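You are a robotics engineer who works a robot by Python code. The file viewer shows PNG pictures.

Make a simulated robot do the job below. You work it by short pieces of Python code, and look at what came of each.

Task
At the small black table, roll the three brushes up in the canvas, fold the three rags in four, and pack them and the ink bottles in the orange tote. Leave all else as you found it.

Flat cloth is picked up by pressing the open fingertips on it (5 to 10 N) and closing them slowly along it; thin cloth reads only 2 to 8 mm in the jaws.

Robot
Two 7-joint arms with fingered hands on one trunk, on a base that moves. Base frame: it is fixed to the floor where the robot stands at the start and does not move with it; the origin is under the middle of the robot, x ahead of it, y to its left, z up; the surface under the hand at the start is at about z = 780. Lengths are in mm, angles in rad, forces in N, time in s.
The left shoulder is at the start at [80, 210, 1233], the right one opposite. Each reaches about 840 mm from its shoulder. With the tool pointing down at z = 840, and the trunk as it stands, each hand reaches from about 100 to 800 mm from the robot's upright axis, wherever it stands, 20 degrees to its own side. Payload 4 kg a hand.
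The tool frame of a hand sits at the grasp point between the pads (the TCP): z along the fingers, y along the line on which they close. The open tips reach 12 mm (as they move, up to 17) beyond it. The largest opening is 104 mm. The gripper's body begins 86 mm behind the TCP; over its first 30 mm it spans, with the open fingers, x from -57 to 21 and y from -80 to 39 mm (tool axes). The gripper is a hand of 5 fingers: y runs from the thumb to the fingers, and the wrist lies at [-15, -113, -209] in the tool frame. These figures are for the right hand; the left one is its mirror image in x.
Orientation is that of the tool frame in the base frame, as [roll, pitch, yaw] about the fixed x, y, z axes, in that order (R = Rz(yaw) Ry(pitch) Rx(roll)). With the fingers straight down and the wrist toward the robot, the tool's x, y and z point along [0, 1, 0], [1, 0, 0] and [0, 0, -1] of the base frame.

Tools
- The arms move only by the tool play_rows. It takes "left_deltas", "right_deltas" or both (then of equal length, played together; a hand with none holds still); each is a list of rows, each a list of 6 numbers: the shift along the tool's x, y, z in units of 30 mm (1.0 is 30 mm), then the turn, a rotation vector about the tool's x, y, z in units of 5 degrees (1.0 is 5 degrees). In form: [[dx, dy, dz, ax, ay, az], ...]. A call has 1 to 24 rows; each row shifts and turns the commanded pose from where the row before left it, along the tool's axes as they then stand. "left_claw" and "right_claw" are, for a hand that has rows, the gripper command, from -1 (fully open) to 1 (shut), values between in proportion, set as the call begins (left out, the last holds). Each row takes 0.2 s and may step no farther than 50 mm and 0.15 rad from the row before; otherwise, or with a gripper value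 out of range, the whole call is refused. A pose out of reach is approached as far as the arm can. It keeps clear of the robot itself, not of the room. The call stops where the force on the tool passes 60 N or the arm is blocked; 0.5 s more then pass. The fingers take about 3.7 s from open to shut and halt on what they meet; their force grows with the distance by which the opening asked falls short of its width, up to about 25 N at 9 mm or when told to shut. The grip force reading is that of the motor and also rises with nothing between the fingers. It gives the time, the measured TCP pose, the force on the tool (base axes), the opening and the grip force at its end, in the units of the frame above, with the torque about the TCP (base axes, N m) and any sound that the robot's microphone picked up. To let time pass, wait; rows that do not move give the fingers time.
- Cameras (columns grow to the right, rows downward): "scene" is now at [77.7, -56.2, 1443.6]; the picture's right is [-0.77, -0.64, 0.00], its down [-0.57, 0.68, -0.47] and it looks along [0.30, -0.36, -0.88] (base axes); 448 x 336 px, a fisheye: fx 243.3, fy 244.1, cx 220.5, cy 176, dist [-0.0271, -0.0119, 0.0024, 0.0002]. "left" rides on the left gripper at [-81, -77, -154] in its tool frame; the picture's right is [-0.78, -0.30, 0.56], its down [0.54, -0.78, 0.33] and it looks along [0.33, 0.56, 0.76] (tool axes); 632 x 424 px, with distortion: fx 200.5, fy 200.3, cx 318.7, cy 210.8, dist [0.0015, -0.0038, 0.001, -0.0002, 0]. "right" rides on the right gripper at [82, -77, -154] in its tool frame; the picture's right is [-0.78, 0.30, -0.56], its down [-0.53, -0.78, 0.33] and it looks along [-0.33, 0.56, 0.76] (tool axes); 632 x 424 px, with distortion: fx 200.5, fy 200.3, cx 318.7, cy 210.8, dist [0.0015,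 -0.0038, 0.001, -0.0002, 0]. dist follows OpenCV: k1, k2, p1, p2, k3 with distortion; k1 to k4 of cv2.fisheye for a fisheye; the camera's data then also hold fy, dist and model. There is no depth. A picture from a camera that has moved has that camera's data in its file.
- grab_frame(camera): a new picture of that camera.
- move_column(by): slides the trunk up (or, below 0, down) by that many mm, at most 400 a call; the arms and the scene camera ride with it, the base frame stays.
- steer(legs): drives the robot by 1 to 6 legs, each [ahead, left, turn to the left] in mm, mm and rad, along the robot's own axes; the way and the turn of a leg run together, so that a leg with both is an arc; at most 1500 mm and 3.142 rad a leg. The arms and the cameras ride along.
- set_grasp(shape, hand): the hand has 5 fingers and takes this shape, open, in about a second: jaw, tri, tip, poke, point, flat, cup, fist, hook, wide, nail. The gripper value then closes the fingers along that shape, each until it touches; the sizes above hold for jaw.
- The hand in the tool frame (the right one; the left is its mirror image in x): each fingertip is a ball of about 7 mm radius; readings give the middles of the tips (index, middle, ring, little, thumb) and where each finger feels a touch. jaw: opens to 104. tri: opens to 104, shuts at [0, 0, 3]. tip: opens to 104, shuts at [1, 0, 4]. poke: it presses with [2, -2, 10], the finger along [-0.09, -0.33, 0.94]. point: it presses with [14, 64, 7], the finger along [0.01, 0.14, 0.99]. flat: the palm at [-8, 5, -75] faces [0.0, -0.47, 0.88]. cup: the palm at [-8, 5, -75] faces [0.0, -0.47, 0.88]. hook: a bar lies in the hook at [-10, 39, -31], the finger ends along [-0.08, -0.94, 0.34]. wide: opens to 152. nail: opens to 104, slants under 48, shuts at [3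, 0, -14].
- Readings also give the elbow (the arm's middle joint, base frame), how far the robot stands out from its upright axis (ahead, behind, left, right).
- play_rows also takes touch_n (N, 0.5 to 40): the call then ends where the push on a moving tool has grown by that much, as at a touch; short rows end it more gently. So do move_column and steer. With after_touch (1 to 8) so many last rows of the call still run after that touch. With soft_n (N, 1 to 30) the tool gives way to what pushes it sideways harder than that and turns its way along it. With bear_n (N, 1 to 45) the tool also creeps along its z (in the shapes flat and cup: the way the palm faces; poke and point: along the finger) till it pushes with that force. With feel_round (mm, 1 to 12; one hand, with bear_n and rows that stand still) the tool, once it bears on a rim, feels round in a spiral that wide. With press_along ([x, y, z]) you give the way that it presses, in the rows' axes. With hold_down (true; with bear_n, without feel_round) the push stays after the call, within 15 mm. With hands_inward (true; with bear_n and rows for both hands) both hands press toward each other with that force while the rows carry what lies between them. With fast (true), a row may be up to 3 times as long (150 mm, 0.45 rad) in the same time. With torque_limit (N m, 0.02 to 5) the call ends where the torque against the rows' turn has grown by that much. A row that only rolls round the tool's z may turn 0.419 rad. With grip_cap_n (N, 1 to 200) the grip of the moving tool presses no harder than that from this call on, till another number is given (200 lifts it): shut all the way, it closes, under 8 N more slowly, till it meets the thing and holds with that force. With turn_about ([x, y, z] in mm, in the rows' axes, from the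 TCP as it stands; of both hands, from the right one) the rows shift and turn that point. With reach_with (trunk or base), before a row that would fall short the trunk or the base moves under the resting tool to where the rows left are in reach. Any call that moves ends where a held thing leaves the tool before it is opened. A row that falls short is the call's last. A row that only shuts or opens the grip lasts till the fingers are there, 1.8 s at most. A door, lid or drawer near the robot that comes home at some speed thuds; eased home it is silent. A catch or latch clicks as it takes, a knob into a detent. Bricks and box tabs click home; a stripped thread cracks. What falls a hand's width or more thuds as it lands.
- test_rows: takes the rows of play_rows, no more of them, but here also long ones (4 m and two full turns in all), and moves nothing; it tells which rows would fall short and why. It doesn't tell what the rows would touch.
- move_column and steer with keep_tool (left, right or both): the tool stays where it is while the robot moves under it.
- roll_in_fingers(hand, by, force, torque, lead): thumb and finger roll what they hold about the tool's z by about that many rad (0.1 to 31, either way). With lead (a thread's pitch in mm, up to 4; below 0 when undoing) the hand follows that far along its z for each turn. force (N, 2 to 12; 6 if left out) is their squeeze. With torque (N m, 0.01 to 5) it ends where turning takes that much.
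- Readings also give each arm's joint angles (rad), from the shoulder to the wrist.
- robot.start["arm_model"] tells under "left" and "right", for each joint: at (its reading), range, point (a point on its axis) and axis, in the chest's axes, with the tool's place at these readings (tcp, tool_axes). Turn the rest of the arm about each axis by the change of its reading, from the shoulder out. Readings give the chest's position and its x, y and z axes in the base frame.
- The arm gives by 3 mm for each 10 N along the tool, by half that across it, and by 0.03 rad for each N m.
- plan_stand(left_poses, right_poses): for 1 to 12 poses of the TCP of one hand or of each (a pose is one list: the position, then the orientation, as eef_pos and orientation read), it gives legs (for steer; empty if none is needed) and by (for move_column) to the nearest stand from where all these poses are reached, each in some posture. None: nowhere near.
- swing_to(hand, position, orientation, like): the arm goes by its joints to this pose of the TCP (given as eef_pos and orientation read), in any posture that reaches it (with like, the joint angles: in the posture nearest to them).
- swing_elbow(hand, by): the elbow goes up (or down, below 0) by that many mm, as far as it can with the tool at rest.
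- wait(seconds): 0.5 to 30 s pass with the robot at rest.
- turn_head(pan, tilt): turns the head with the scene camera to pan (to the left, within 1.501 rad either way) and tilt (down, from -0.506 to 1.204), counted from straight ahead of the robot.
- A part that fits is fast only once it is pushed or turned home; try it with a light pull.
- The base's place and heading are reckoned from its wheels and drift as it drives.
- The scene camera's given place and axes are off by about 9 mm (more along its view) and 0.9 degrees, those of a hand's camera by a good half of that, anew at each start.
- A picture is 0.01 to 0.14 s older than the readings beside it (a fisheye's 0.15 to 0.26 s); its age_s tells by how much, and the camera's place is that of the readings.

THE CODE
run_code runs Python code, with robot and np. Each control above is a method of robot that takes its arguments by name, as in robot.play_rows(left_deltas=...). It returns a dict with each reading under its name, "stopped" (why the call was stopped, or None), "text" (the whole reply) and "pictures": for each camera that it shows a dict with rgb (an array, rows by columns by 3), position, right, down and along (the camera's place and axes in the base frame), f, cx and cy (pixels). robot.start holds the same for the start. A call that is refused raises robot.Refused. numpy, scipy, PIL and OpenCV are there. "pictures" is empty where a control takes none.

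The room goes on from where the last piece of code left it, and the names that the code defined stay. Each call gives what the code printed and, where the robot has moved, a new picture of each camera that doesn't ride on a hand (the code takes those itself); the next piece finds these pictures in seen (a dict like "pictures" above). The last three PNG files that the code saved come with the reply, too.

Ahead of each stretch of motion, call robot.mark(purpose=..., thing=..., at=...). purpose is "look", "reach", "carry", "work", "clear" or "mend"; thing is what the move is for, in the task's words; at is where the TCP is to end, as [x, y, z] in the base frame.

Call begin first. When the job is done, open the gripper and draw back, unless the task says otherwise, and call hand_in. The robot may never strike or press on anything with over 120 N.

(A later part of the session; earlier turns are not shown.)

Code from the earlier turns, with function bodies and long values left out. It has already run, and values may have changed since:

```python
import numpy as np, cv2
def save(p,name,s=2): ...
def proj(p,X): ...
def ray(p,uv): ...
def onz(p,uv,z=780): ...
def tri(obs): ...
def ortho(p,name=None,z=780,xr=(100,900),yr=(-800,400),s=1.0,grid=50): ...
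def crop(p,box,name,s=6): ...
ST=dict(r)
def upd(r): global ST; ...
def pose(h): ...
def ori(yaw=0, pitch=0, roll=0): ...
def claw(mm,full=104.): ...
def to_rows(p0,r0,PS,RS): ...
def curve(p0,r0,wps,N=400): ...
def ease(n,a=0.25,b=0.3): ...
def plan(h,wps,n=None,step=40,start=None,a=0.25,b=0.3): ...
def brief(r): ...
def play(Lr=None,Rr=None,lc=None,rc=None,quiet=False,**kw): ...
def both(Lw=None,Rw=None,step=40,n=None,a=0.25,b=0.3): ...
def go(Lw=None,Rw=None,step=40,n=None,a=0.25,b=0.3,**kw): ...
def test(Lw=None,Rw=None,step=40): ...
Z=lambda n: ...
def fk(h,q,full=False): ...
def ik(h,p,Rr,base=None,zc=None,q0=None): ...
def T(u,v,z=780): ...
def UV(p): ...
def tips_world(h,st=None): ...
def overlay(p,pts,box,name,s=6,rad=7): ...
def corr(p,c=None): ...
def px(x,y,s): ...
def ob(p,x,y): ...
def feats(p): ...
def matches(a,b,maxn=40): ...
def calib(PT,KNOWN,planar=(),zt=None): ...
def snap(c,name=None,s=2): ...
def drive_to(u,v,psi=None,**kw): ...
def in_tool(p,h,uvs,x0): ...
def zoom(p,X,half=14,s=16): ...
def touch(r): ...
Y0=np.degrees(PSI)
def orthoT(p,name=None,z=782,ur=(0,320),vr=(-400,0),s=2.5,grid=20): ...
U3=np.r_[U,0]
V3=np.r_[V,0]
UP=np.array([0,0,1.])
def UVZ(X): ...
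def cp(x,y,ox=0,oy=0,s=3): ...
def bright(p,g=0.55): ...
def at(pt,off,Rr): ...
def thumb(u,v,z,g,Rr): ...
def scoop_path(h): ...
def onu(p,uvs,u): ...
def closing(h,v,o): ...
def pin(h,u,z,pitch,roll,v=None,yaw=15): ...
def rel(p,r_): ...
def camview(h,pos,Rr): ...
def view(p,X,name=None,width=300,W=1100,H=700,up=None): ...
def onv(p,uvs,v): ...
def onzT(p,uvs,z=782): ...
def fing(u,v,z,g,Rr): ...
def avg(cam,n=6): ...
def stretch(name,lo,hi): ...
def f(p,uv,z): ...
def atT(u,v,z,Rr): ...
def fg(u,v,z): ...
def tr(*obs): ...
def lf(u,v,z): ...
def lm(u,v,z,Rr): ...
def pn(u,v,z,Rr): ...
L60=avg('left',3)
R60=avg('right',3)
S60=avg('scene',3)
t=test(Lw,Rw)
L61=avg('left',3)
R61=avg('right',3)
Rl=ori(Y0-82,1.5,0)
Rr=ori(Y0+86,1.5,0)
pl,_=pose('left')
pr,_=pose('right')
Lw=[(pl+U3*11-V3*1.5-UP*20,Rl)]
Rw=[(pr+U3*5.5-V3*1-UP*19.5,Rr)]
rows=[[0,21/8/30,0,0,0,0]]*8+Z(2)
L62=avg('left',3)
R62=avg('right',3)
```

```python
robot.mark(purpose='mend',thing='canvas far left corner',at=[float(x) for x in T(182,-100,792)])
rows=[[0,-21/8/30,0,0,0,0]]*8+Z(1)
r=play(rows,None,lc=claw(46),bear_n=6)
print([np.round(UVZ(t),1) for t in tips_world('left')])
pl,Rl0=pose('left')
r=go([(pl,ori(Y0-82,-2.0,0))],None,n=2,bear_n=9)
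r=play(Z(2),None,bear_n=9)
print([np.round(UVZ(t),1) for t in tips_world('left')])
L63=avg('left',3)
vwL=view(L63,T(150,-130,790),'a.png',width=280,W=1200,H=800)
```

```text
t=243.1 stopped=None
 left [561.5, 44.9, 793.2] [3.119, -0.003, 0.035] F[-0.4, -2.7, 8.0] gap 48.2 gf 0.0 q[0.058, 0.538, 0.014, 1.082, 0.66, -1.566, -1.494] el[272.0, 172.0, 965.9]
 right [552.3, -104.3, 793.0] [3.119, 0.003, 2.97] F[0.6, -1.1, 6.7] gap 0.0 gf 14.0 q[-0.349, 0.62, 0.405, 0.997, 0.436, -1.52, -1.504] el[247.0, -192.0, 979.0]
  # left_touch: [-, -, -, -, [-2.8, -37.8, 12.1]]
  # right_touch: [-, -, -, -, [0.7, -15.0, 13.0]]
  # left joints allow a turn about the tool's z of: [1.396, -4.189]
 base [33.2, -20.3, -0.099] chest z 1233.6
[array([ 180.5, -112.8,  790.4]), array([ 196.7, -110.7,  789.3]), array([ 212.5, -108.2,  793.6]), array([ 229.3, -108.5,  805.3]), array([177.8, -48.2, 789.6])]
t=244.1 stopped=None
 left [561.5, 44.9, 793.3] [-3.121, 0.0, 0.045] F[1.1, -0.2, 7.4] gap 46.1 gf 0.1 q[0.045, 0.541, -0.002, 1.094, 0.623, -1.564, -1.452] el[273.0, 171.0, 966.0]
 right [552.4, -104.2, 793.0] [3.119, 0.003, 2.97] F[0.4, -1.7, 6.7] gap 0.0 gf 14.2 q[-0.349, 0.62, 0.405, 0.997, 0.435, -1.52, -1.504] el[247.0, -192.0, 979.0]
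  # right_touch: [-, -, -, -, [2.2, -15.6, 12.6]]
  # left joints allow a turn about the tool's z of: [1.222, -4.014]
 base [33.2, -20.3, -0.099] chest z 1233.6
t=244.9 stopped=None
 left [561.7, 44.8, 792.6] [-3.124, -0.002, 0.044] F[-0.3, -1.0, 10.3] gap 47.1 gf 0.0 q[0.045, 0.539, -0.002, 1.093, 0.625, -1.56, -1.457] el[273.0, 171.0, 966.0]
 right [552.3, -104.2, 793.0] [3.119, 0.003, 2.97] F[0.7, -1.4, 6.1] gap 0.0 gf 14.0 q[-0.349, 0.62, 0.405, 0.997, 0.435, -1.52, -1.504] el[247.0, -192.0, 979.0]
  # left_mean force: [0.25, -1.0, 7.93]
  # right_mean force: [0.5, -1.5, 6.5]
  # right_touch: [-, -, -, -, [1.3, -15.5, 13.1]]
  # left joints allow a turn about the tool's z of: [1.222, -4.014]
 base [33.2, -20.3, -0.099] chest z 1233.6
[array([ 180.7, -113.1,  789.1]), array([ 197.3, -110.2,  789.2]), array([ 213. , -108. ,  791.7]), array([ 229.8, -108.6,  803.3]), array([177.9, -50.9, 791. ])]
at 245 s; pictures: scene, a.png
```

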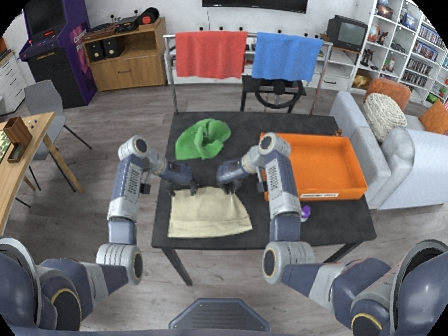

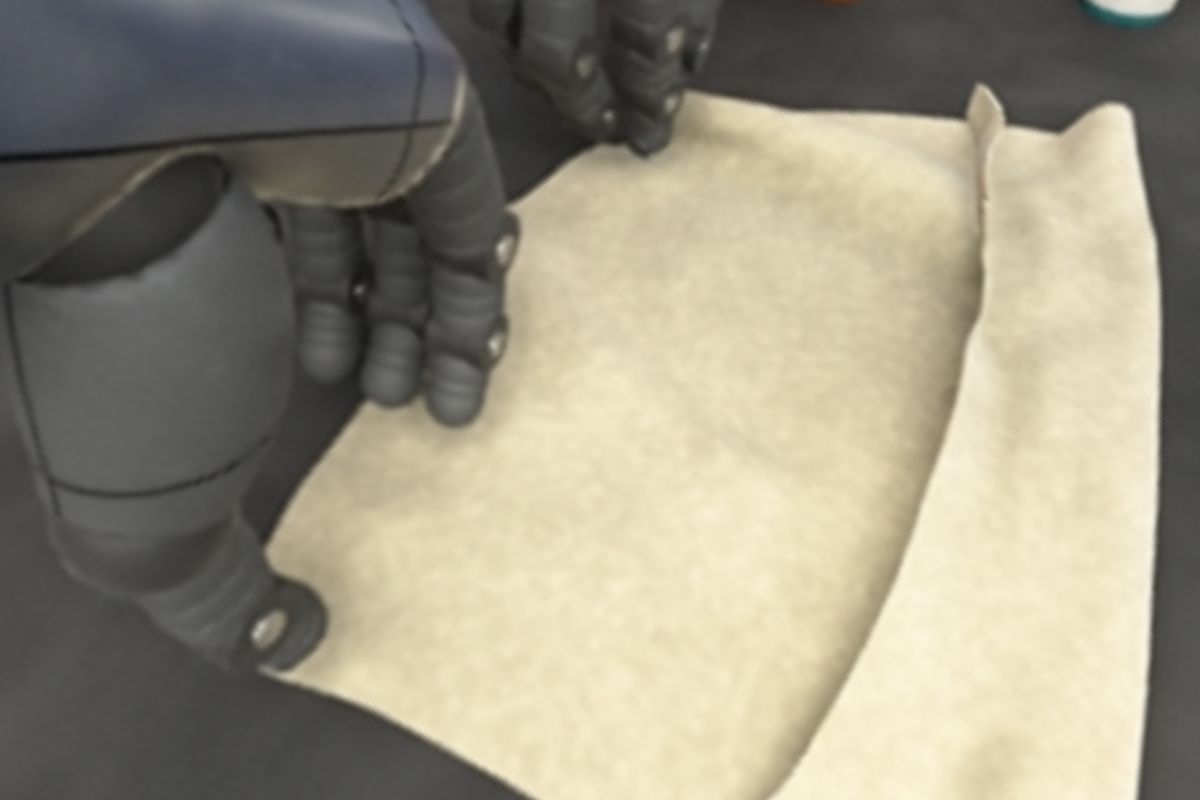

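```python
pl,Rl0=pose('left')
r=go([(pl,ori(Y0-82,0.1,0))],None,n=2,bear_n=10,quiet=True)
print([np.round(UVZ(t),1) for t in tips_world('left')],ST['left_orientation'])
rows=[[0,19/8/30,0,0,0,0]]*8+Z(2)
r=play(rows,None,lc=1,bear_n=10)
print([np.round(UVZ(t),1) for t in tips_world('left')])
L64=avg('left',3); R64=avg('right',2)
vwL=view(L64,T(150,-130,790),'a.png',width=280,W=1200,H=800)
vwR=view(R64,T(150,-180,790),'b.png',width=280,W=1200,H=800)
```

```text
[array([ 180.4, -112.5,  788.6]), array([ 197.4, -110.2,  788.8]), array([ 212.9, -107.8,  792.2]), array([ 229.7, -108.2,  803.9]), array([177.9, -50.6, 790.4])] [3.142, -0.002, 0.042]
t=248.3 stopped=None
 left [562.3, 27.1, 793.6] [-3.129, 0.0, 0.042] F[0.8, 3.7, 10.6] gap 0.0 gf 13.4 q[0.012, 0.55, -0.007, 1.079, 0.632, -1.538, -1.429] el[275.0, 166.0, 967.0]
 right [552.3, -104.0, 793.0] [3.119, 0.003, 2.97] F[0.6, -1.7, 6.5] gap 0.0 gf 13.6 q[-0.349, 0.621, 0.405, 0.995, 0.435, -1.518, -1.504] el[247.0, -192.0, 979.0]
  # left_mean force: [-0.15, 3.33, 12.13]
  # left_touch: [-, -, -, -, [-2.7, -14.8, 12.4]]
  # right_mean force: [0.88, -1.81, 6.12]
  # right_touch: [-, -, -, -, [0.8, -15.4, 12.6]]
  # left joints allow a turn about the tool's z of: [1.222, -3.84]
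 base [33.2, -20.2, -0.099] chest z 1233.6
[array([ 179.1, -103.4,  789.6]), array([ 195.7, -100.6,  788.4]), array([212. , -96. , 793.2]), array([227.3, -95.8, 805.1]), array([184.1, -89.6, 788.3])]
at 249 s; pictures: scene, a.png, b.png
```

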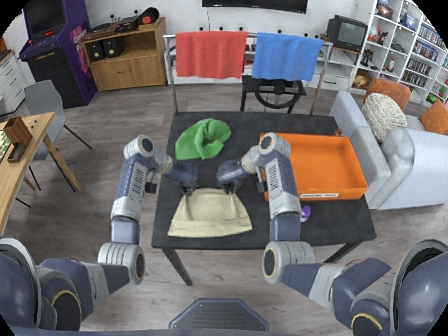

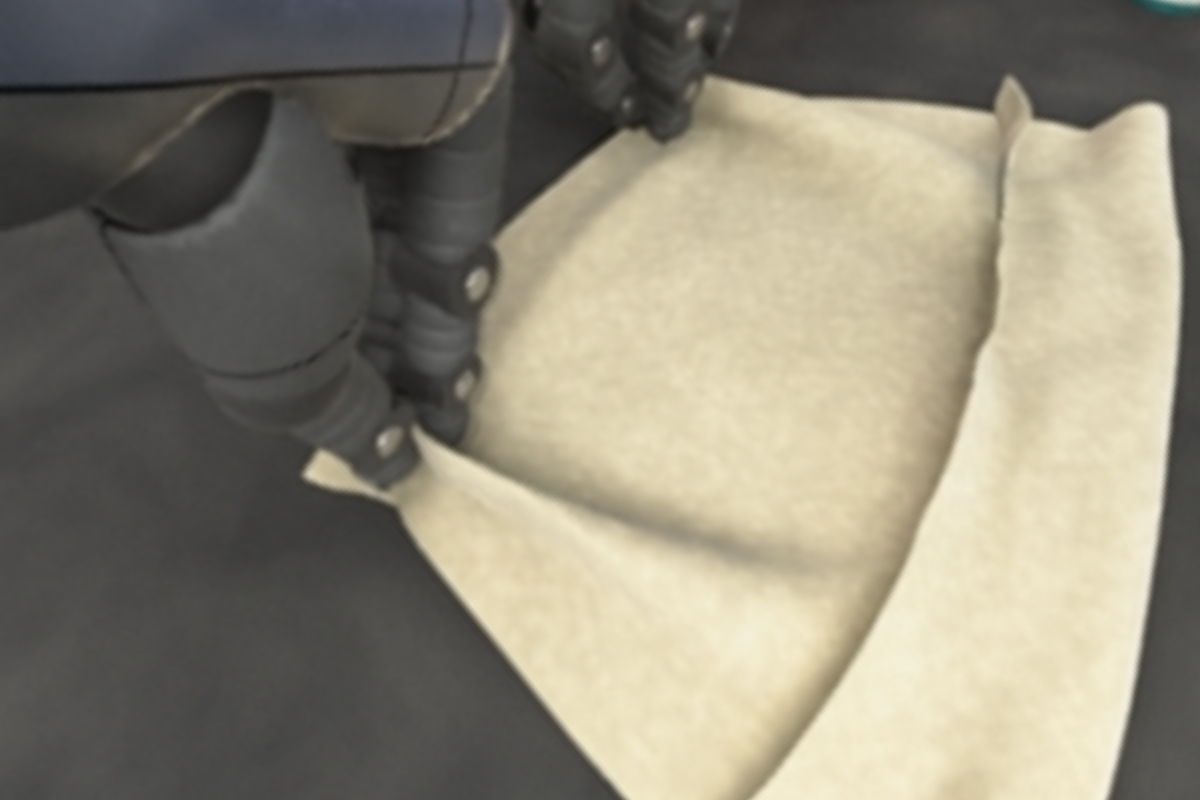

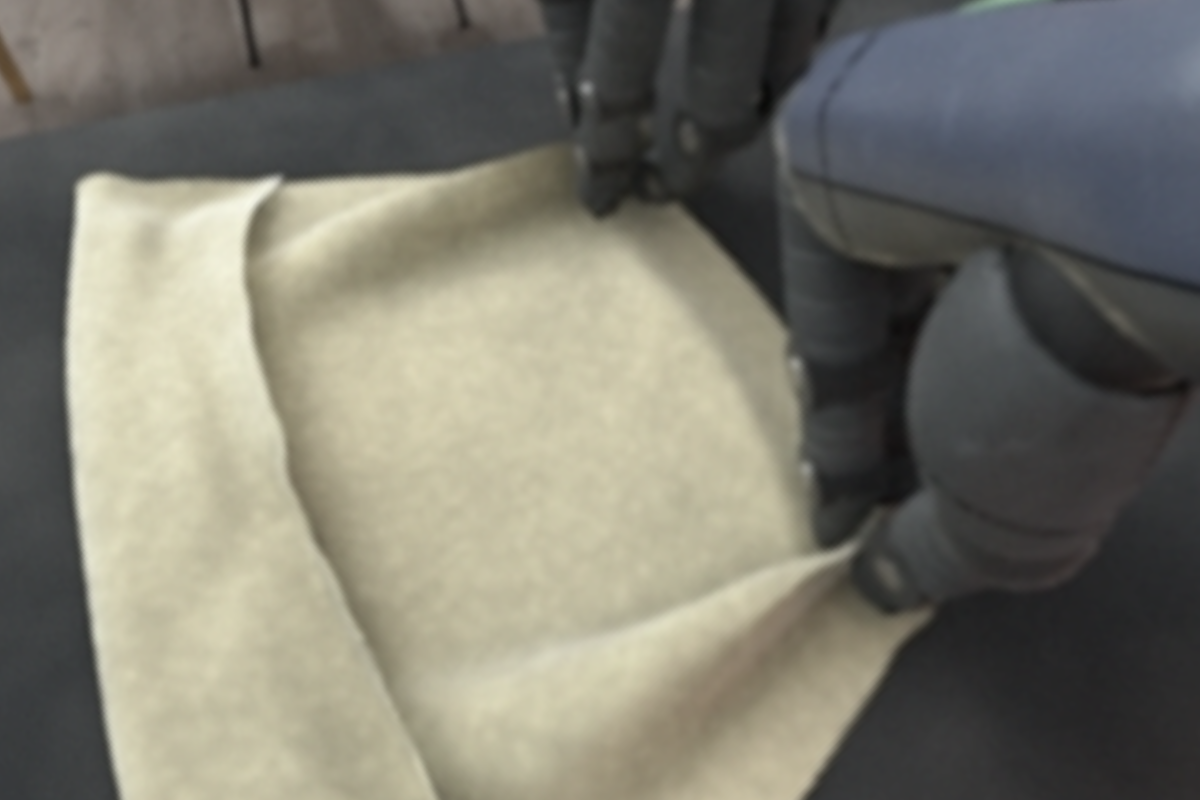

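```python
def LL(u,v,z,ro): return pn(u,v,z,ori(Y0-85,0,ro))
def RR(u,v,z,ro): return pn(u,v,z,ori(Y0+87,0,-ro))
L1=[LL(190,-99,806,0),LL(245,-98,808,0)]; R1=[RR(193,-234,806,0),RR(240,-233,808,0)]
L2=[LL(218,-98,850,10),LL(168,-98,870,24),LL(115,-98,858,38),LL(78,-98,826,50)]
R2=[RR(216,-233,848,10),RR(168,-233,866,24),RR(117,-233,854,38),RR(82,-233,826,50)]
t=test(L1+L2,R1+R2)
assert 'every row is in reach' in t['text']
robot.mark(purpose='work',thing='canvas far part over the brushes',at=[float(x) for x in R2[-1][0]])
r=go(L1,R1,n=8,quiet=True)
S65=avg('scene',2); L65=avg('left',2)
orthoT(S65,'c.png',z=785,ur=(-20,300),vr=(-400,20),s=2.2)
vwL=view(L65,T(160,-150,790),'a.png',width=300,W=1000,H=750)
print(np.round(UVZ(pose('left')[0]),1),np.round(UVZ(pose('right')[0]),1),ST['left_wrist_force'],ST['right_wrist_force'])
```

```text
every row is in reach
left fingertips at the last pose, as now bent (base frame): [[453.0, 39.0, 815.0], [463.0, 39.0, 828.0], [472.0, 41.0, 844.0], [472.0, 39.0, 863.0], [458.0, 49.0, 821.0]]
right fingertips at the last pose, as now bent (base frame): [[446.0, -93.0, 822.0], [455.0, -97.0, 830.0], [462.0, -98.0, 846.0], [463.0, -96.0, 866.0], [447.0, -106.0, 824.0]]
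[244.5 -98.  805.5] [ 240.1 -233.1  807.7] [-0.9, -0.2, -1.1] [-1.7, 3.5, -1.0]
at 252 s; pictures: scene, c.png, a.png
```

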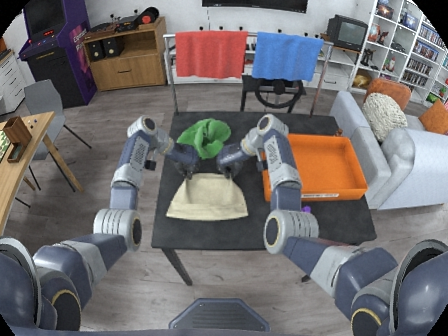

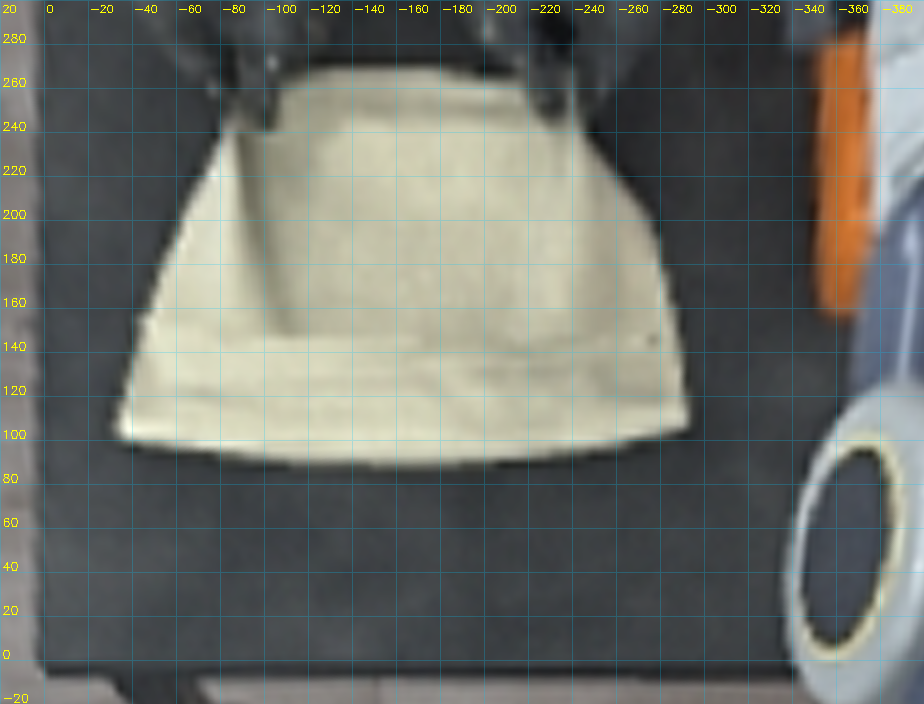

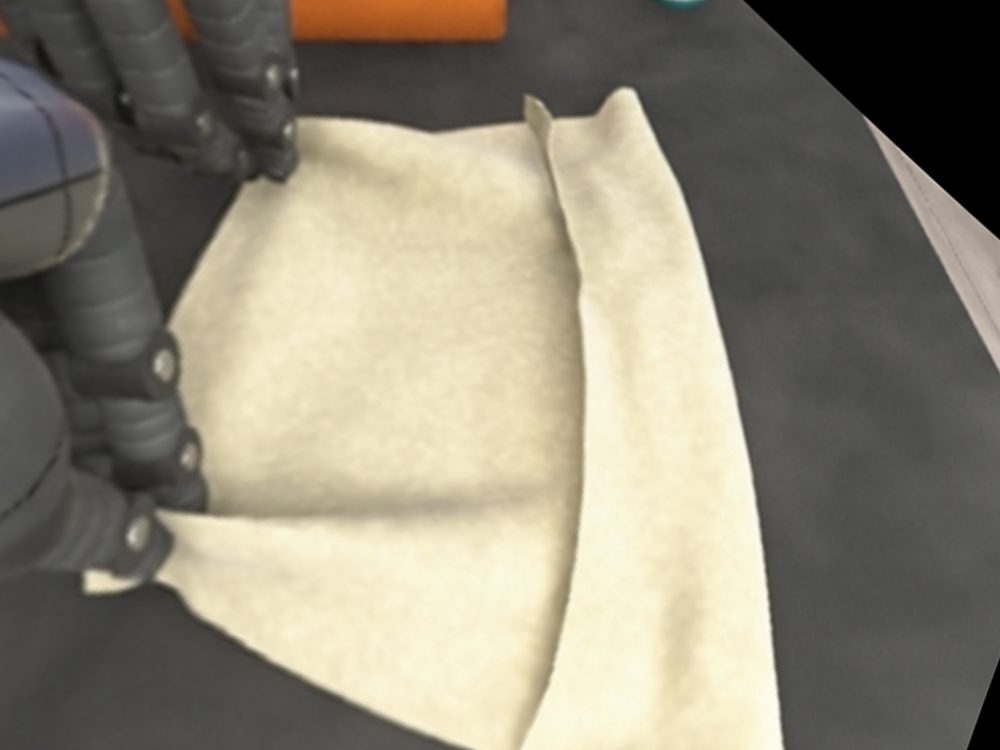

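```python
L2=[LL(220,-97,850,10),LL(170,-97,866,24),LL(120,-97,854,38),LL(82,-97,826,50)]
R2=[RR(218,-232,848,10),RR(170,-232,862,24),RR(122,-232,851,38),RR(85,-232,826,50)]
robot.mark(purpose='work',thing='canvas far part over the brushes',at=[float(x) for x in R2[-1][0]])
r=go(L2,R2,n=15)
S66=avg('scene',3); L66=avg('left',3); R66=avg('right',3)
orthoT(S66,'c.png',z=790,ur=(-20,260),vr=(-380,20),s=2.4)
vwL=view(L66,T(100,-130,800),'a.png',width=300,W=1200,H=700)
vwR=view(R66,T(100,-200,800),'b.png',width=300,W=1200,H=700)
```

```text
t=255.2 stopped=None
 left [457.3, 39.7, 827.8] [-3.142, -0.876, -0.009] F[2.6, -0.1, 0.3] gap 0.0 gf 13.9 q[0.002, -0.374, -0.028, 1.918, 0.81, -0.808, -2.122] el[8.0, 191.0, 962.0]
 right [447.1, -94.4, 828.3] [-3.141, 0.873, 2.993] F[0.5, 0.5, 0.0] gap 0.0 gf 13.6 q[-0.627, -0.298, 0.176, 1.871, 0.468, -0.6, -1.595] el[0.0, -290.0, 953.0]
  # left joints allow a turn about the tool's z of: [2.443, -0.873]
  # right joints allow a turn about the tool's z of: [1.92, -2.443]
 base [33.2, -20.3, -0.099] chest z 1233.5
at 255 s; pictures: scene, c.png, a.png, b.png
```

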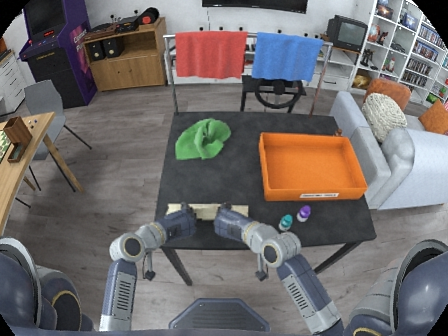

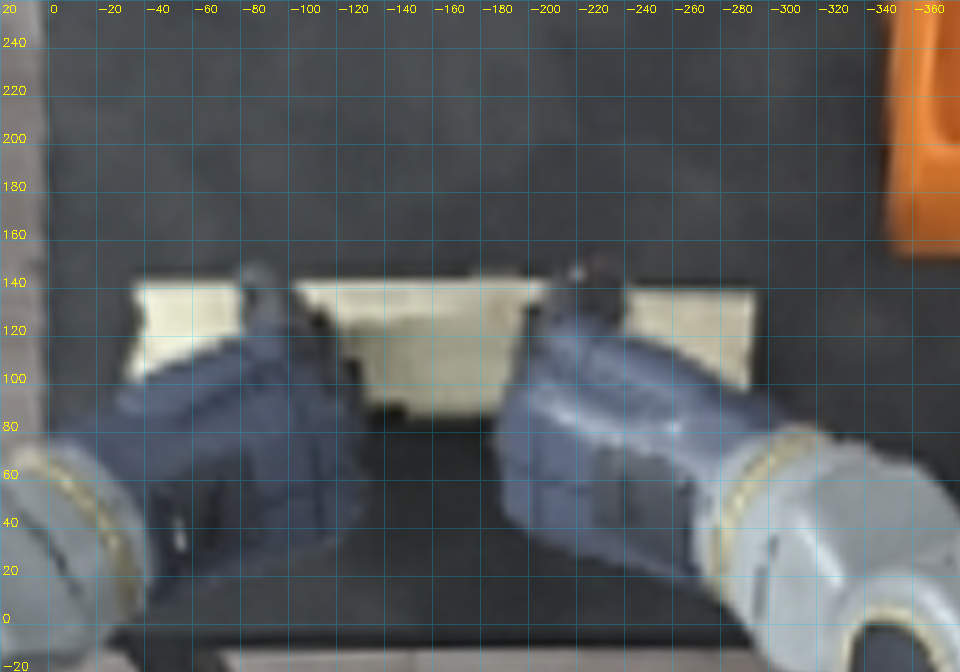

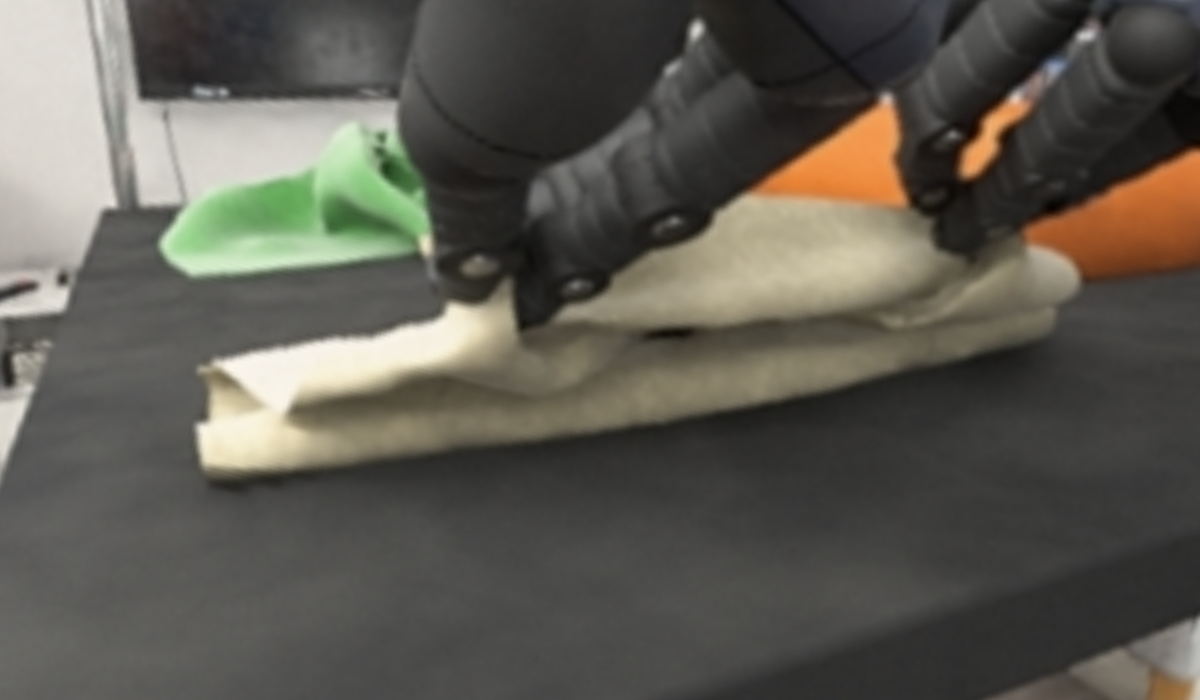

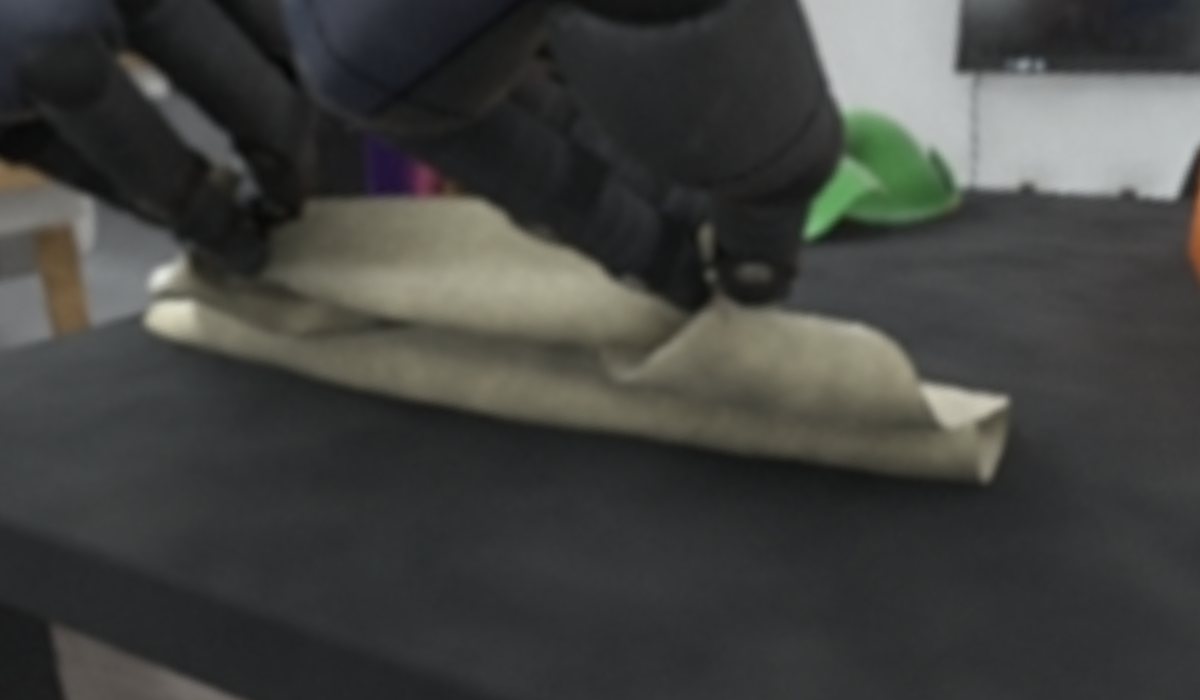

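```python
L3=[LL(64,-96,817,54),LL(50,-96,806,56)]
R3=[RR(66,-232,817,54),RR(52,-232,806,56)]
t=test(L3,R3)
assert 'every row is in reach' in t['text']
robot.mark(purpose='work',thing='canvas far part over the brushes',at=[float(x) for x in R3[-1][0]])
r=go(L3,R3,n=7)
S67=avg('scene',3); L67=avg('left',3); R67=avg('right',3)
orthoT(S67,'c.png',z=790,ur=(-20,200),vr=(-380,20),s=2.8)
vwL=view(L67,T(90,-130,800),'a.png',width=300,W=1200,H=600)
vwR=view(R67,T(90,-200,800),'b.png',width=300,W=1200,H=600)
```

```text
every row is in reach
left fingertips at the last pose, as now bent (base frame): [[426.0, 43.0, 801.0], [436.0, 41.0, 813.0], [442.0, 44.0, 831.0], [440.0, 42.0, 850.0], [431.0, 53.0, 807.0]]
right fingertips at the last pose, as now bent (base frame): [[417.0, -89.0, 804.0], [425.0, -91.0, 814.0], [429.0, -93.0, 830.0], [429.0, -91.0, 850.0], [417.0, -102.0, 807.0]]
t=256.9 stopped=None
 left [425.6, 44.3, 808.2] [-3.138, -0.974, -0.016] F[1.6, -0.8, 1.1] gap 0.0 gf 13.7 q[-0.056, -0.532, 0.005, 1.883, 1.072, -0.614, -2.463] el[-32.0, 204.0, 985.0]
 right [414.0, -91.0, 807.8] [3.142, 0.974, 2.99] F[0.6, 1.0, 0.5] gap 0.0 gf 14.0 q[-0.651, -0.445, 0.079, 1.84, 0.363, -0.309, -1.546] el[-32.0, -315.0, 971.0]
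  # left joints allow a turn about the tool's z of: [2.618, -0.698]
  # right joints allow a turn about the tool's z of: [4.538, -2.793]
 base [33.2, -20.3, -0.099] chest z 1232.8
at 258 s; pictures: scene, c.png, a.png, b.png
```

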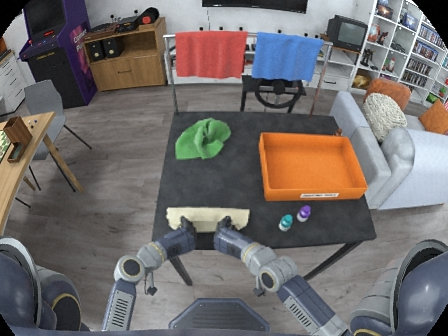

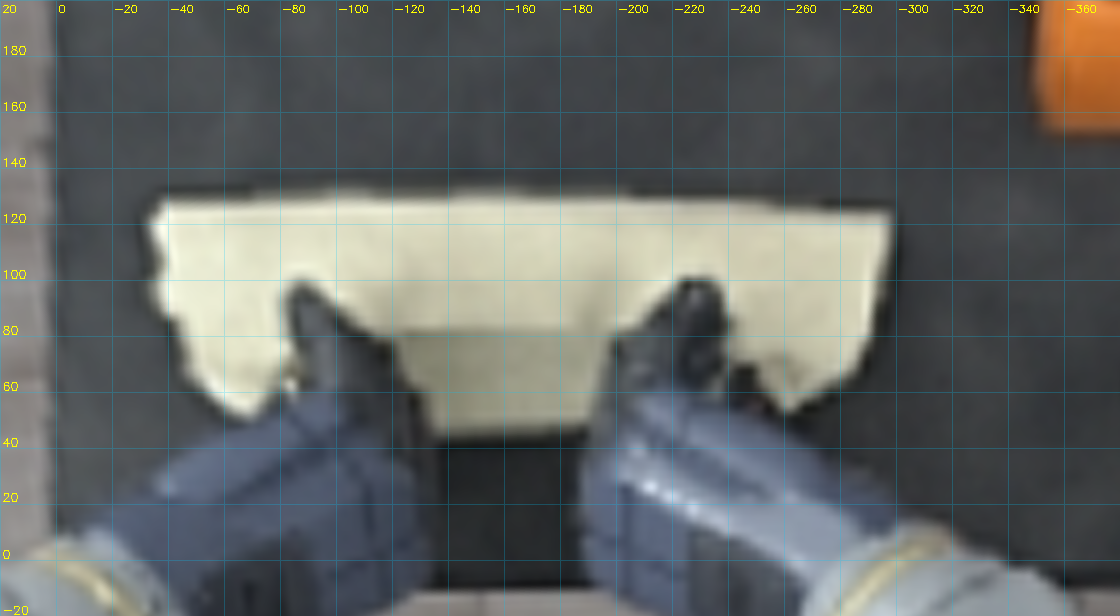

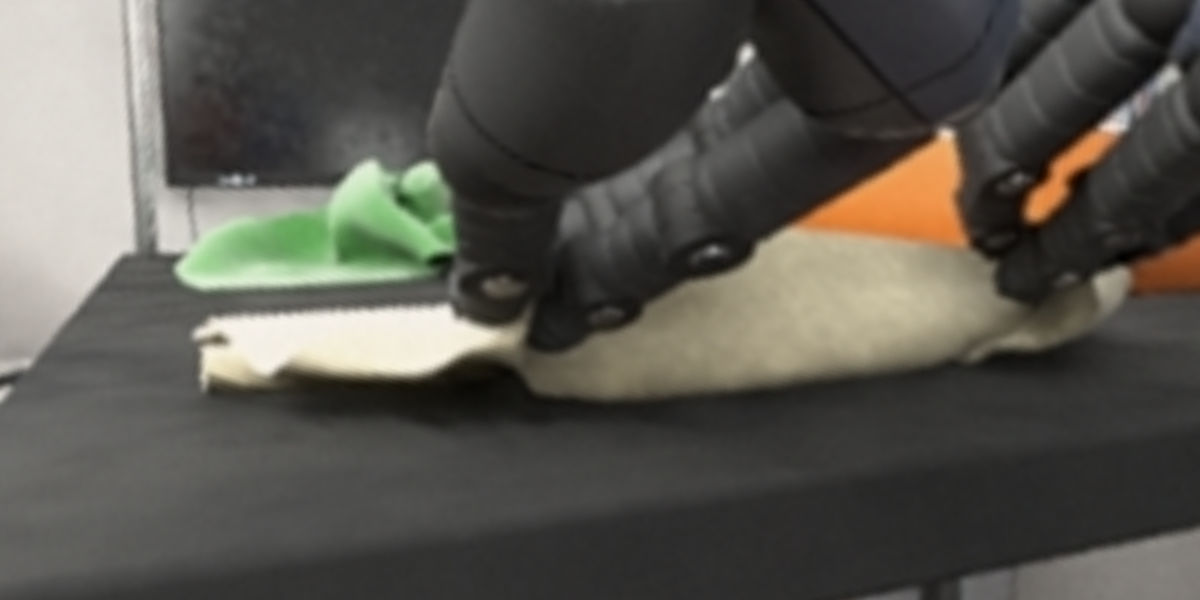

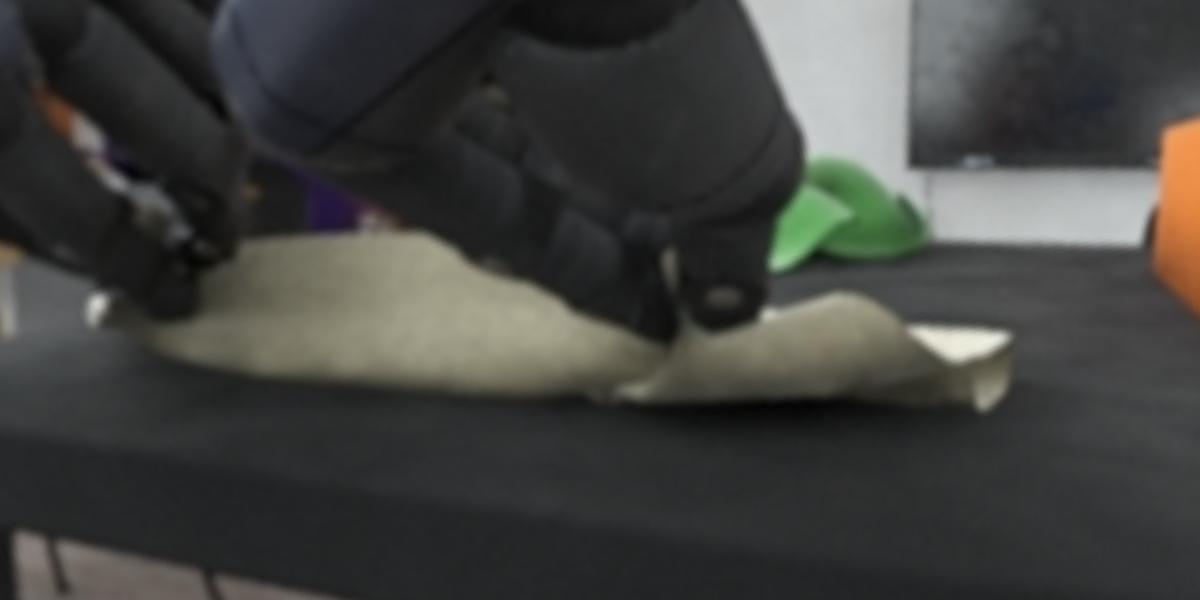

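```python
L3=[LL(40,-96,801,63)]
R3=[RR(42,-232,800,63)]
L4=[LL(36,-76,803,63),LL(16,-66,812,58)]
R4=[RR(38,-252,802,63),RR(18,-262,812,58)]
t=test(L3+L4,R3+R4)
assert 'every row is in reach' in t['text']
r=go(L3,R3,n=4,quiet=True)
S68=avg('scene',2)
orthoT(S68,'d.png',z=790,ur=(-20,200),vr=(-380,20),s=2.8)
robot.mark(purpose='clear',thing='canvas',at=[float(x) for x in R4[-1][0]])
r=go(L4,R4,n=10,lc=claw(40),rc=claw(40))
S69=avg('scene',3); L69=avg('left',3); R69=avg('right',3)
orthoT(S69,'c.png',z=790,ur=(-20,200),vr=(-380,20),s=2.8)
vwL=view(L69,T(70,-130,800),'a.png',width=300,W=1200,H=600)
vwR=view(R69,T(70,-200,800),'b.png',width=300,W=1200,H=600)
```

```text
every row is in reach
left fingertips at the last pose, as now bent (base frame): [[396.0, 76.0, 806.0], [405.0, 75.0, 819.0], [411.0, 78.0, 837.0], [408.0, 76.0, 856.0], [400.0, 86.0, 813.0]]
right fingertips at the last pose, as now bent (base frame): [[381.0, -115.0, 810.0], [388.0, -117.0, 820.0], [392.0, -119.0, 837.0], [391.0, -116.0, 857.0], [381.0, -128.0, 813.0]]
t=262.0 stopped=None
 left [395.7, 77.7, 814.3] [3.142, -1.021, -0.009] F[0.2, 1.2, -1.0] gap 39.1 gf 0.1 q[-0.113, -0.679, 0.129, 1.925, 1.356, -0.613, -2.735] el[-64.0, 219.0, 1012.0]
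 right [377.8, -117.2, 813.9] [-3.132, 1.023, 2.993] F[1.4, -2.2, -0.9] gap 39.0 gf 0.2 q[-0.71, -0.625, 0.096, 1.909, 0.342, -0.155, -1.524] el[-64.0, -348.0, 1001.0]
  # left joints allow a turn about the tool's z of: [2.793, -0.524]
  # right joints allow a turn about the tool's z of: [5.061, -2.793]
 base [33.2, -20.3, -0.099] chest z 1232.8
at 262 s; pictures: scene, c.png, a.png, b.png
```

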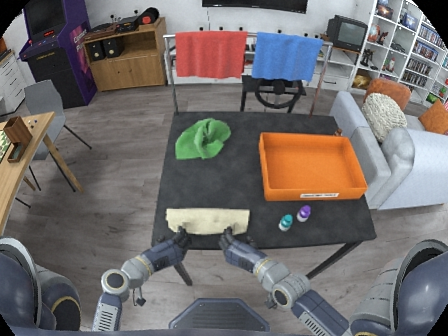

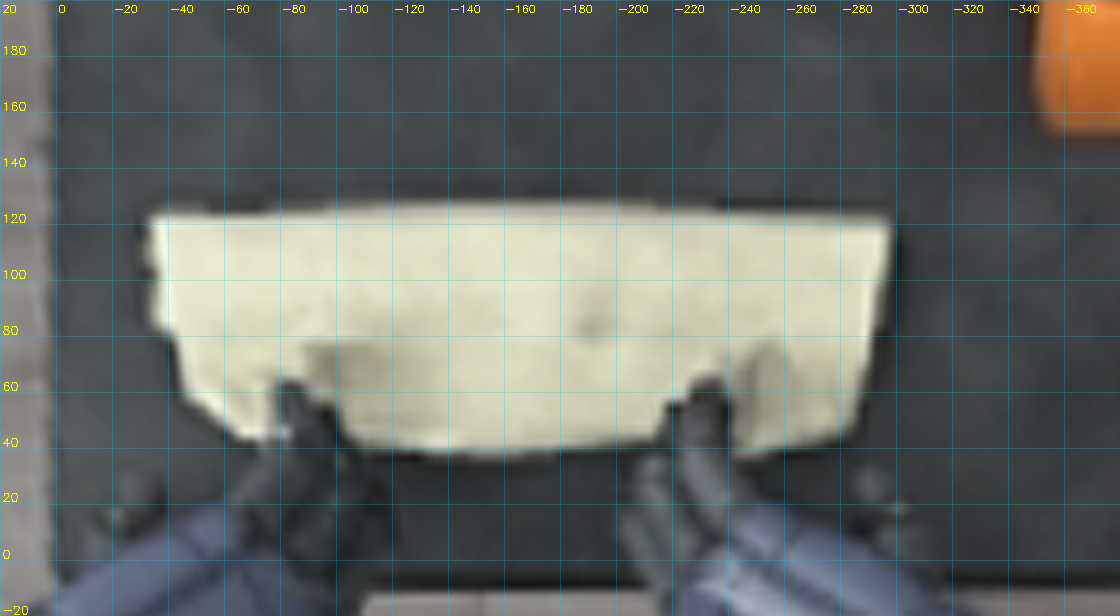

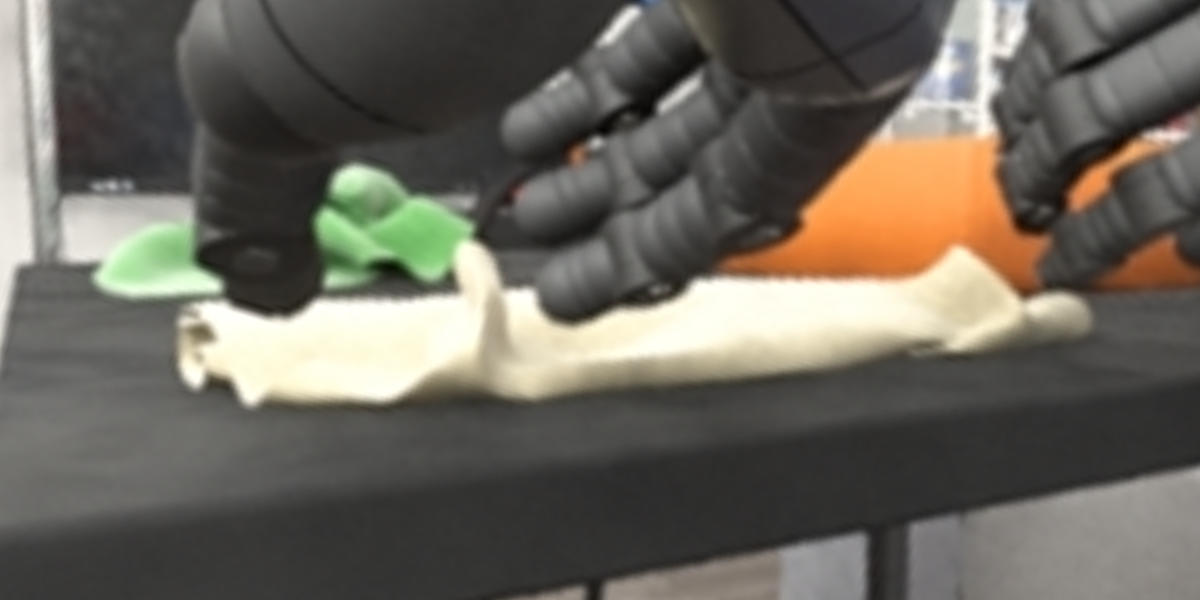

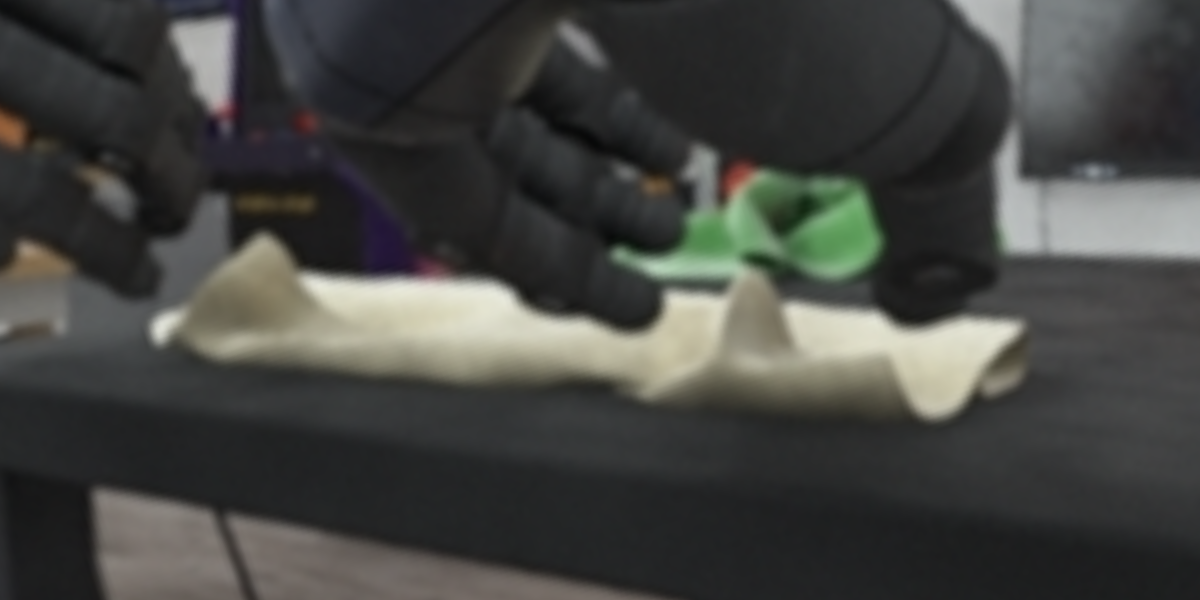

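```python
print('left peak',tr((vwL,(465,242)),(vwR,(265,233))))
print('right peak',tr((vwL,(958,247)),(vwR,(755,266))))
print('left foot',tr((vwL,(530,398)),(vwR,(215,360))))
print('right foot',tr((vwL,(915,350)),(vwR,(620,385))))
S69=avg('scene',10)
vwS=view(S69,T(75,-165,790),'c.png',width=300,W=1400,H=600); stretch('c.png',120,235)
L69=avg('left',8); R69=avg('right',8)
a=view(L69,T(60,-140,795),'a.png',width=220,W=1400,H=500); stretch('a.png',120,255)
b=view(R69,T(60,-190,795),'b.png',width=220,W=1400,H=500); stretch('b.png',70,215)
```

```text
left peak (array([ 64.6, -92.4, 814.8]), ([0.6, 0.6],))
right peak (array([  61.4, -243.9,  811. ]), ([0.0, 0.0],))
left foot (array([ 40. , -97.4, 782.1]), ([1.1, 1.1],))
right foot (array([  49.4, -216.2,  783.8]), ([0.3, 0.3],))
at 262 s; pictures: c.png, a.png, b.png
```

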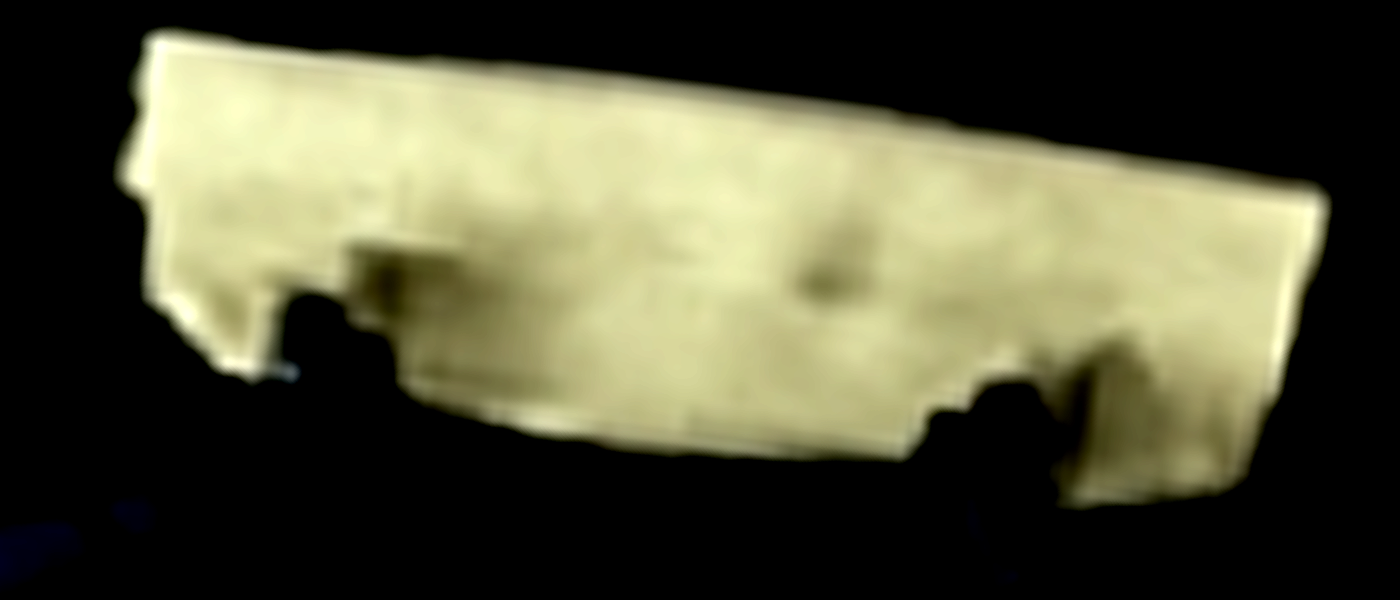

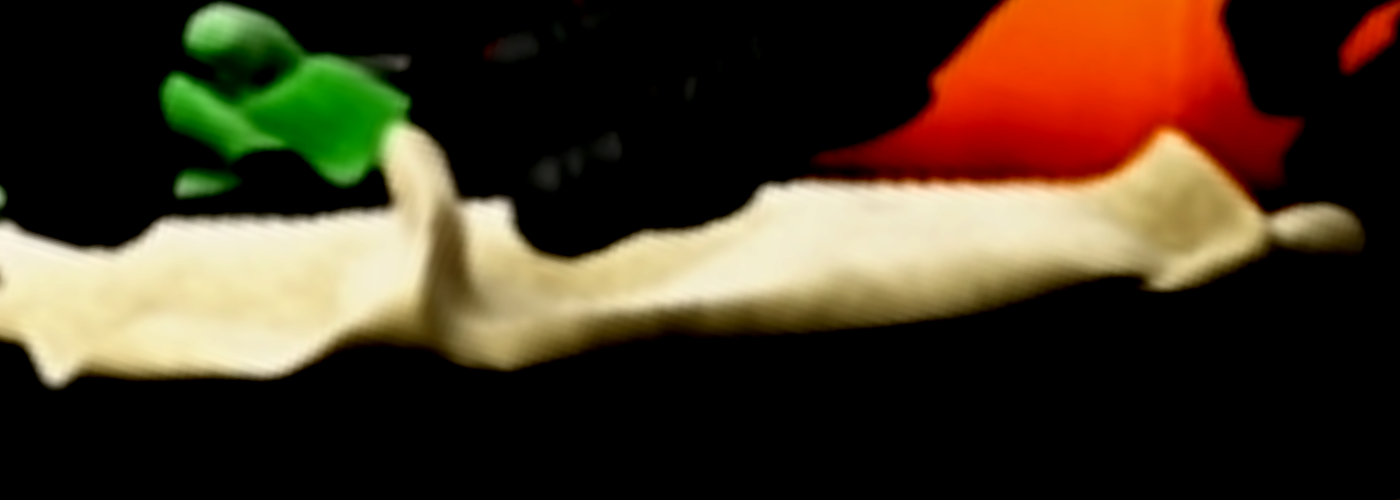

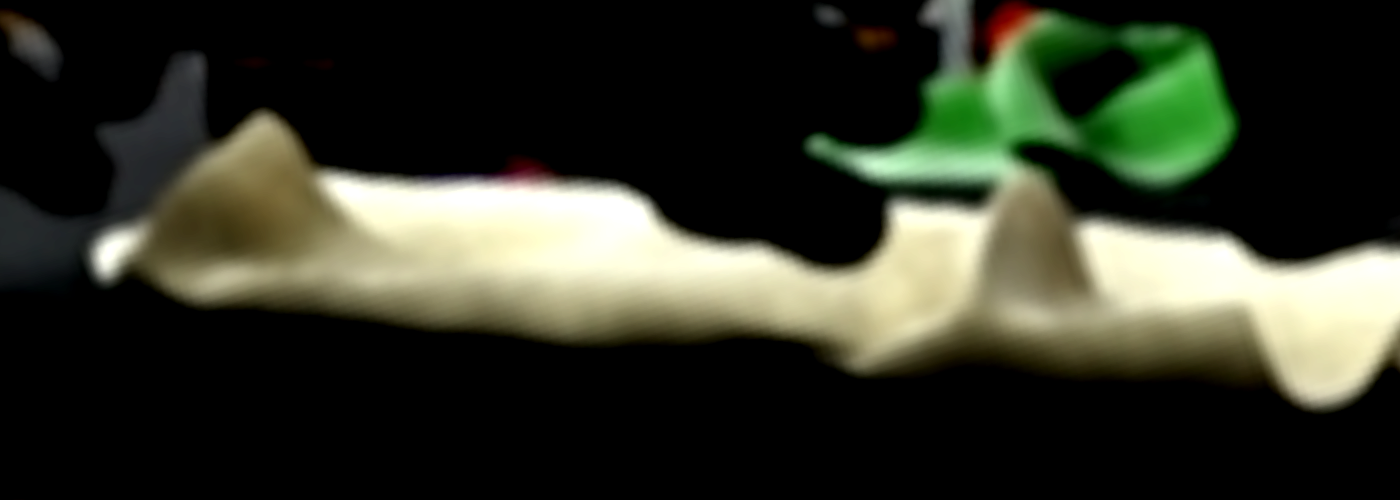

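```python
g=46/2+7.5
RlA=ori(Y0-30,-3,0); RrA=ori(Y0+30,-3,0)
def mf(h,u,v,z,Rr): return (T(u,v,z)-Rr.apply(np.array([11 if h=='left' else -11,g,4.0])),Rr)
Lw=[(T(30,-75,848),ori(Y0-58,0,30)),mf('left',84,-99,832,RlA),mf('left',82,-99,809,RlA),mf('left',68,-99,803,RlA),mf('left',48,-98,799,RlA),mf('left',30,-96,794,RlA),mf('left',12,-93,790.5,RlA),mf('left',-10,-90,790.5,RlA)]
Rw=[(T(30,-255,848),ori(Y0+58,0,-30)),mf('right',82,-236,832,RrA),mf('right',80,-236,808,RrA),mf('right',66,-236,802,RrA),mf('right',48,-237,799,RrA),mf('right',30,-239,794,RrA),mf('right',12,-242,790.5,RrA),mf('right',-10,-245,790.5,RrA)]
t=test(Lw,Rw)
assert 'every row is in reach' in t['text']
robot.mark(purpose='work',thing='canvas end',at=[float(x) for x in Rw[-1][0]])
r=go(Lw[:2],Rw[:2],n=13,lc=claw(46),rc=claw(46),b=0.15,quiet=True)
r=go(Lw[2:],Rw[2:],n=13,a=0.1)
S70=avg('scene',4); L70=avg('left',3); R70=avg('right',3)
orthoT(S70,'c.png',z=790,ur=(-40,180),vr=(-380,20),s=2.8)
vwL=view(L70,T(50,-140,790),'a.png',width=320,W=1200,H=600)
vwR=view(R70,T(50,-190,790),'b.png',width=320,W=1200,H=600)
```

```text
every row is in reach
left fingertips at the last pose, as now bent (base frame): [[357.0, 45.0, 791.0], [368.0, 58.0, 790.0], [378.0, 71.0, 794.0], [389.0, 81.0, 807.0], [316.0, 82.0, 795.0]]
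right fingertips at the last pose, as now bent (base frame): [[344.0, -83.0, 791.0], [351.0, -99.0, 791.0], [359.0, -113.0, 794.0], [367.0, -126.0, 806.0], [297.0, -112.0, 795.0]]
t=268.0 stopped=None
 left [338.6, 64.6, 796.2] [-3.089, 0.005, 0.946] F[1.6, 0.2, 0.7] gap 45.0 gf 0.0 q[0.426, -0.572, -0.361, 2.114, 0.195, -1.11, -0.735] el[-35.0, 128.0, 991.0]
 right [321.2, -100.1, 795.6] [-3.091, 0.0, 1.995] F[0.7, 1.0, 0.0] gap 44.6 gf 0.1 q[0.22, -0.511, -0.546, 2.056, -0.084, -1.035, -0.311] el[-63.0, -199.0, 980.0]
  # left joints allow a turn about the tool's z of: [1.396, 0.0]
  # right joints allow a turn about the tool's z of: [0.349, -4.189]
 base [33.2, -20.3, -0.099] chest z 1233.1
at 269 s; pictures: scene, c.png, a.png, b.png
```

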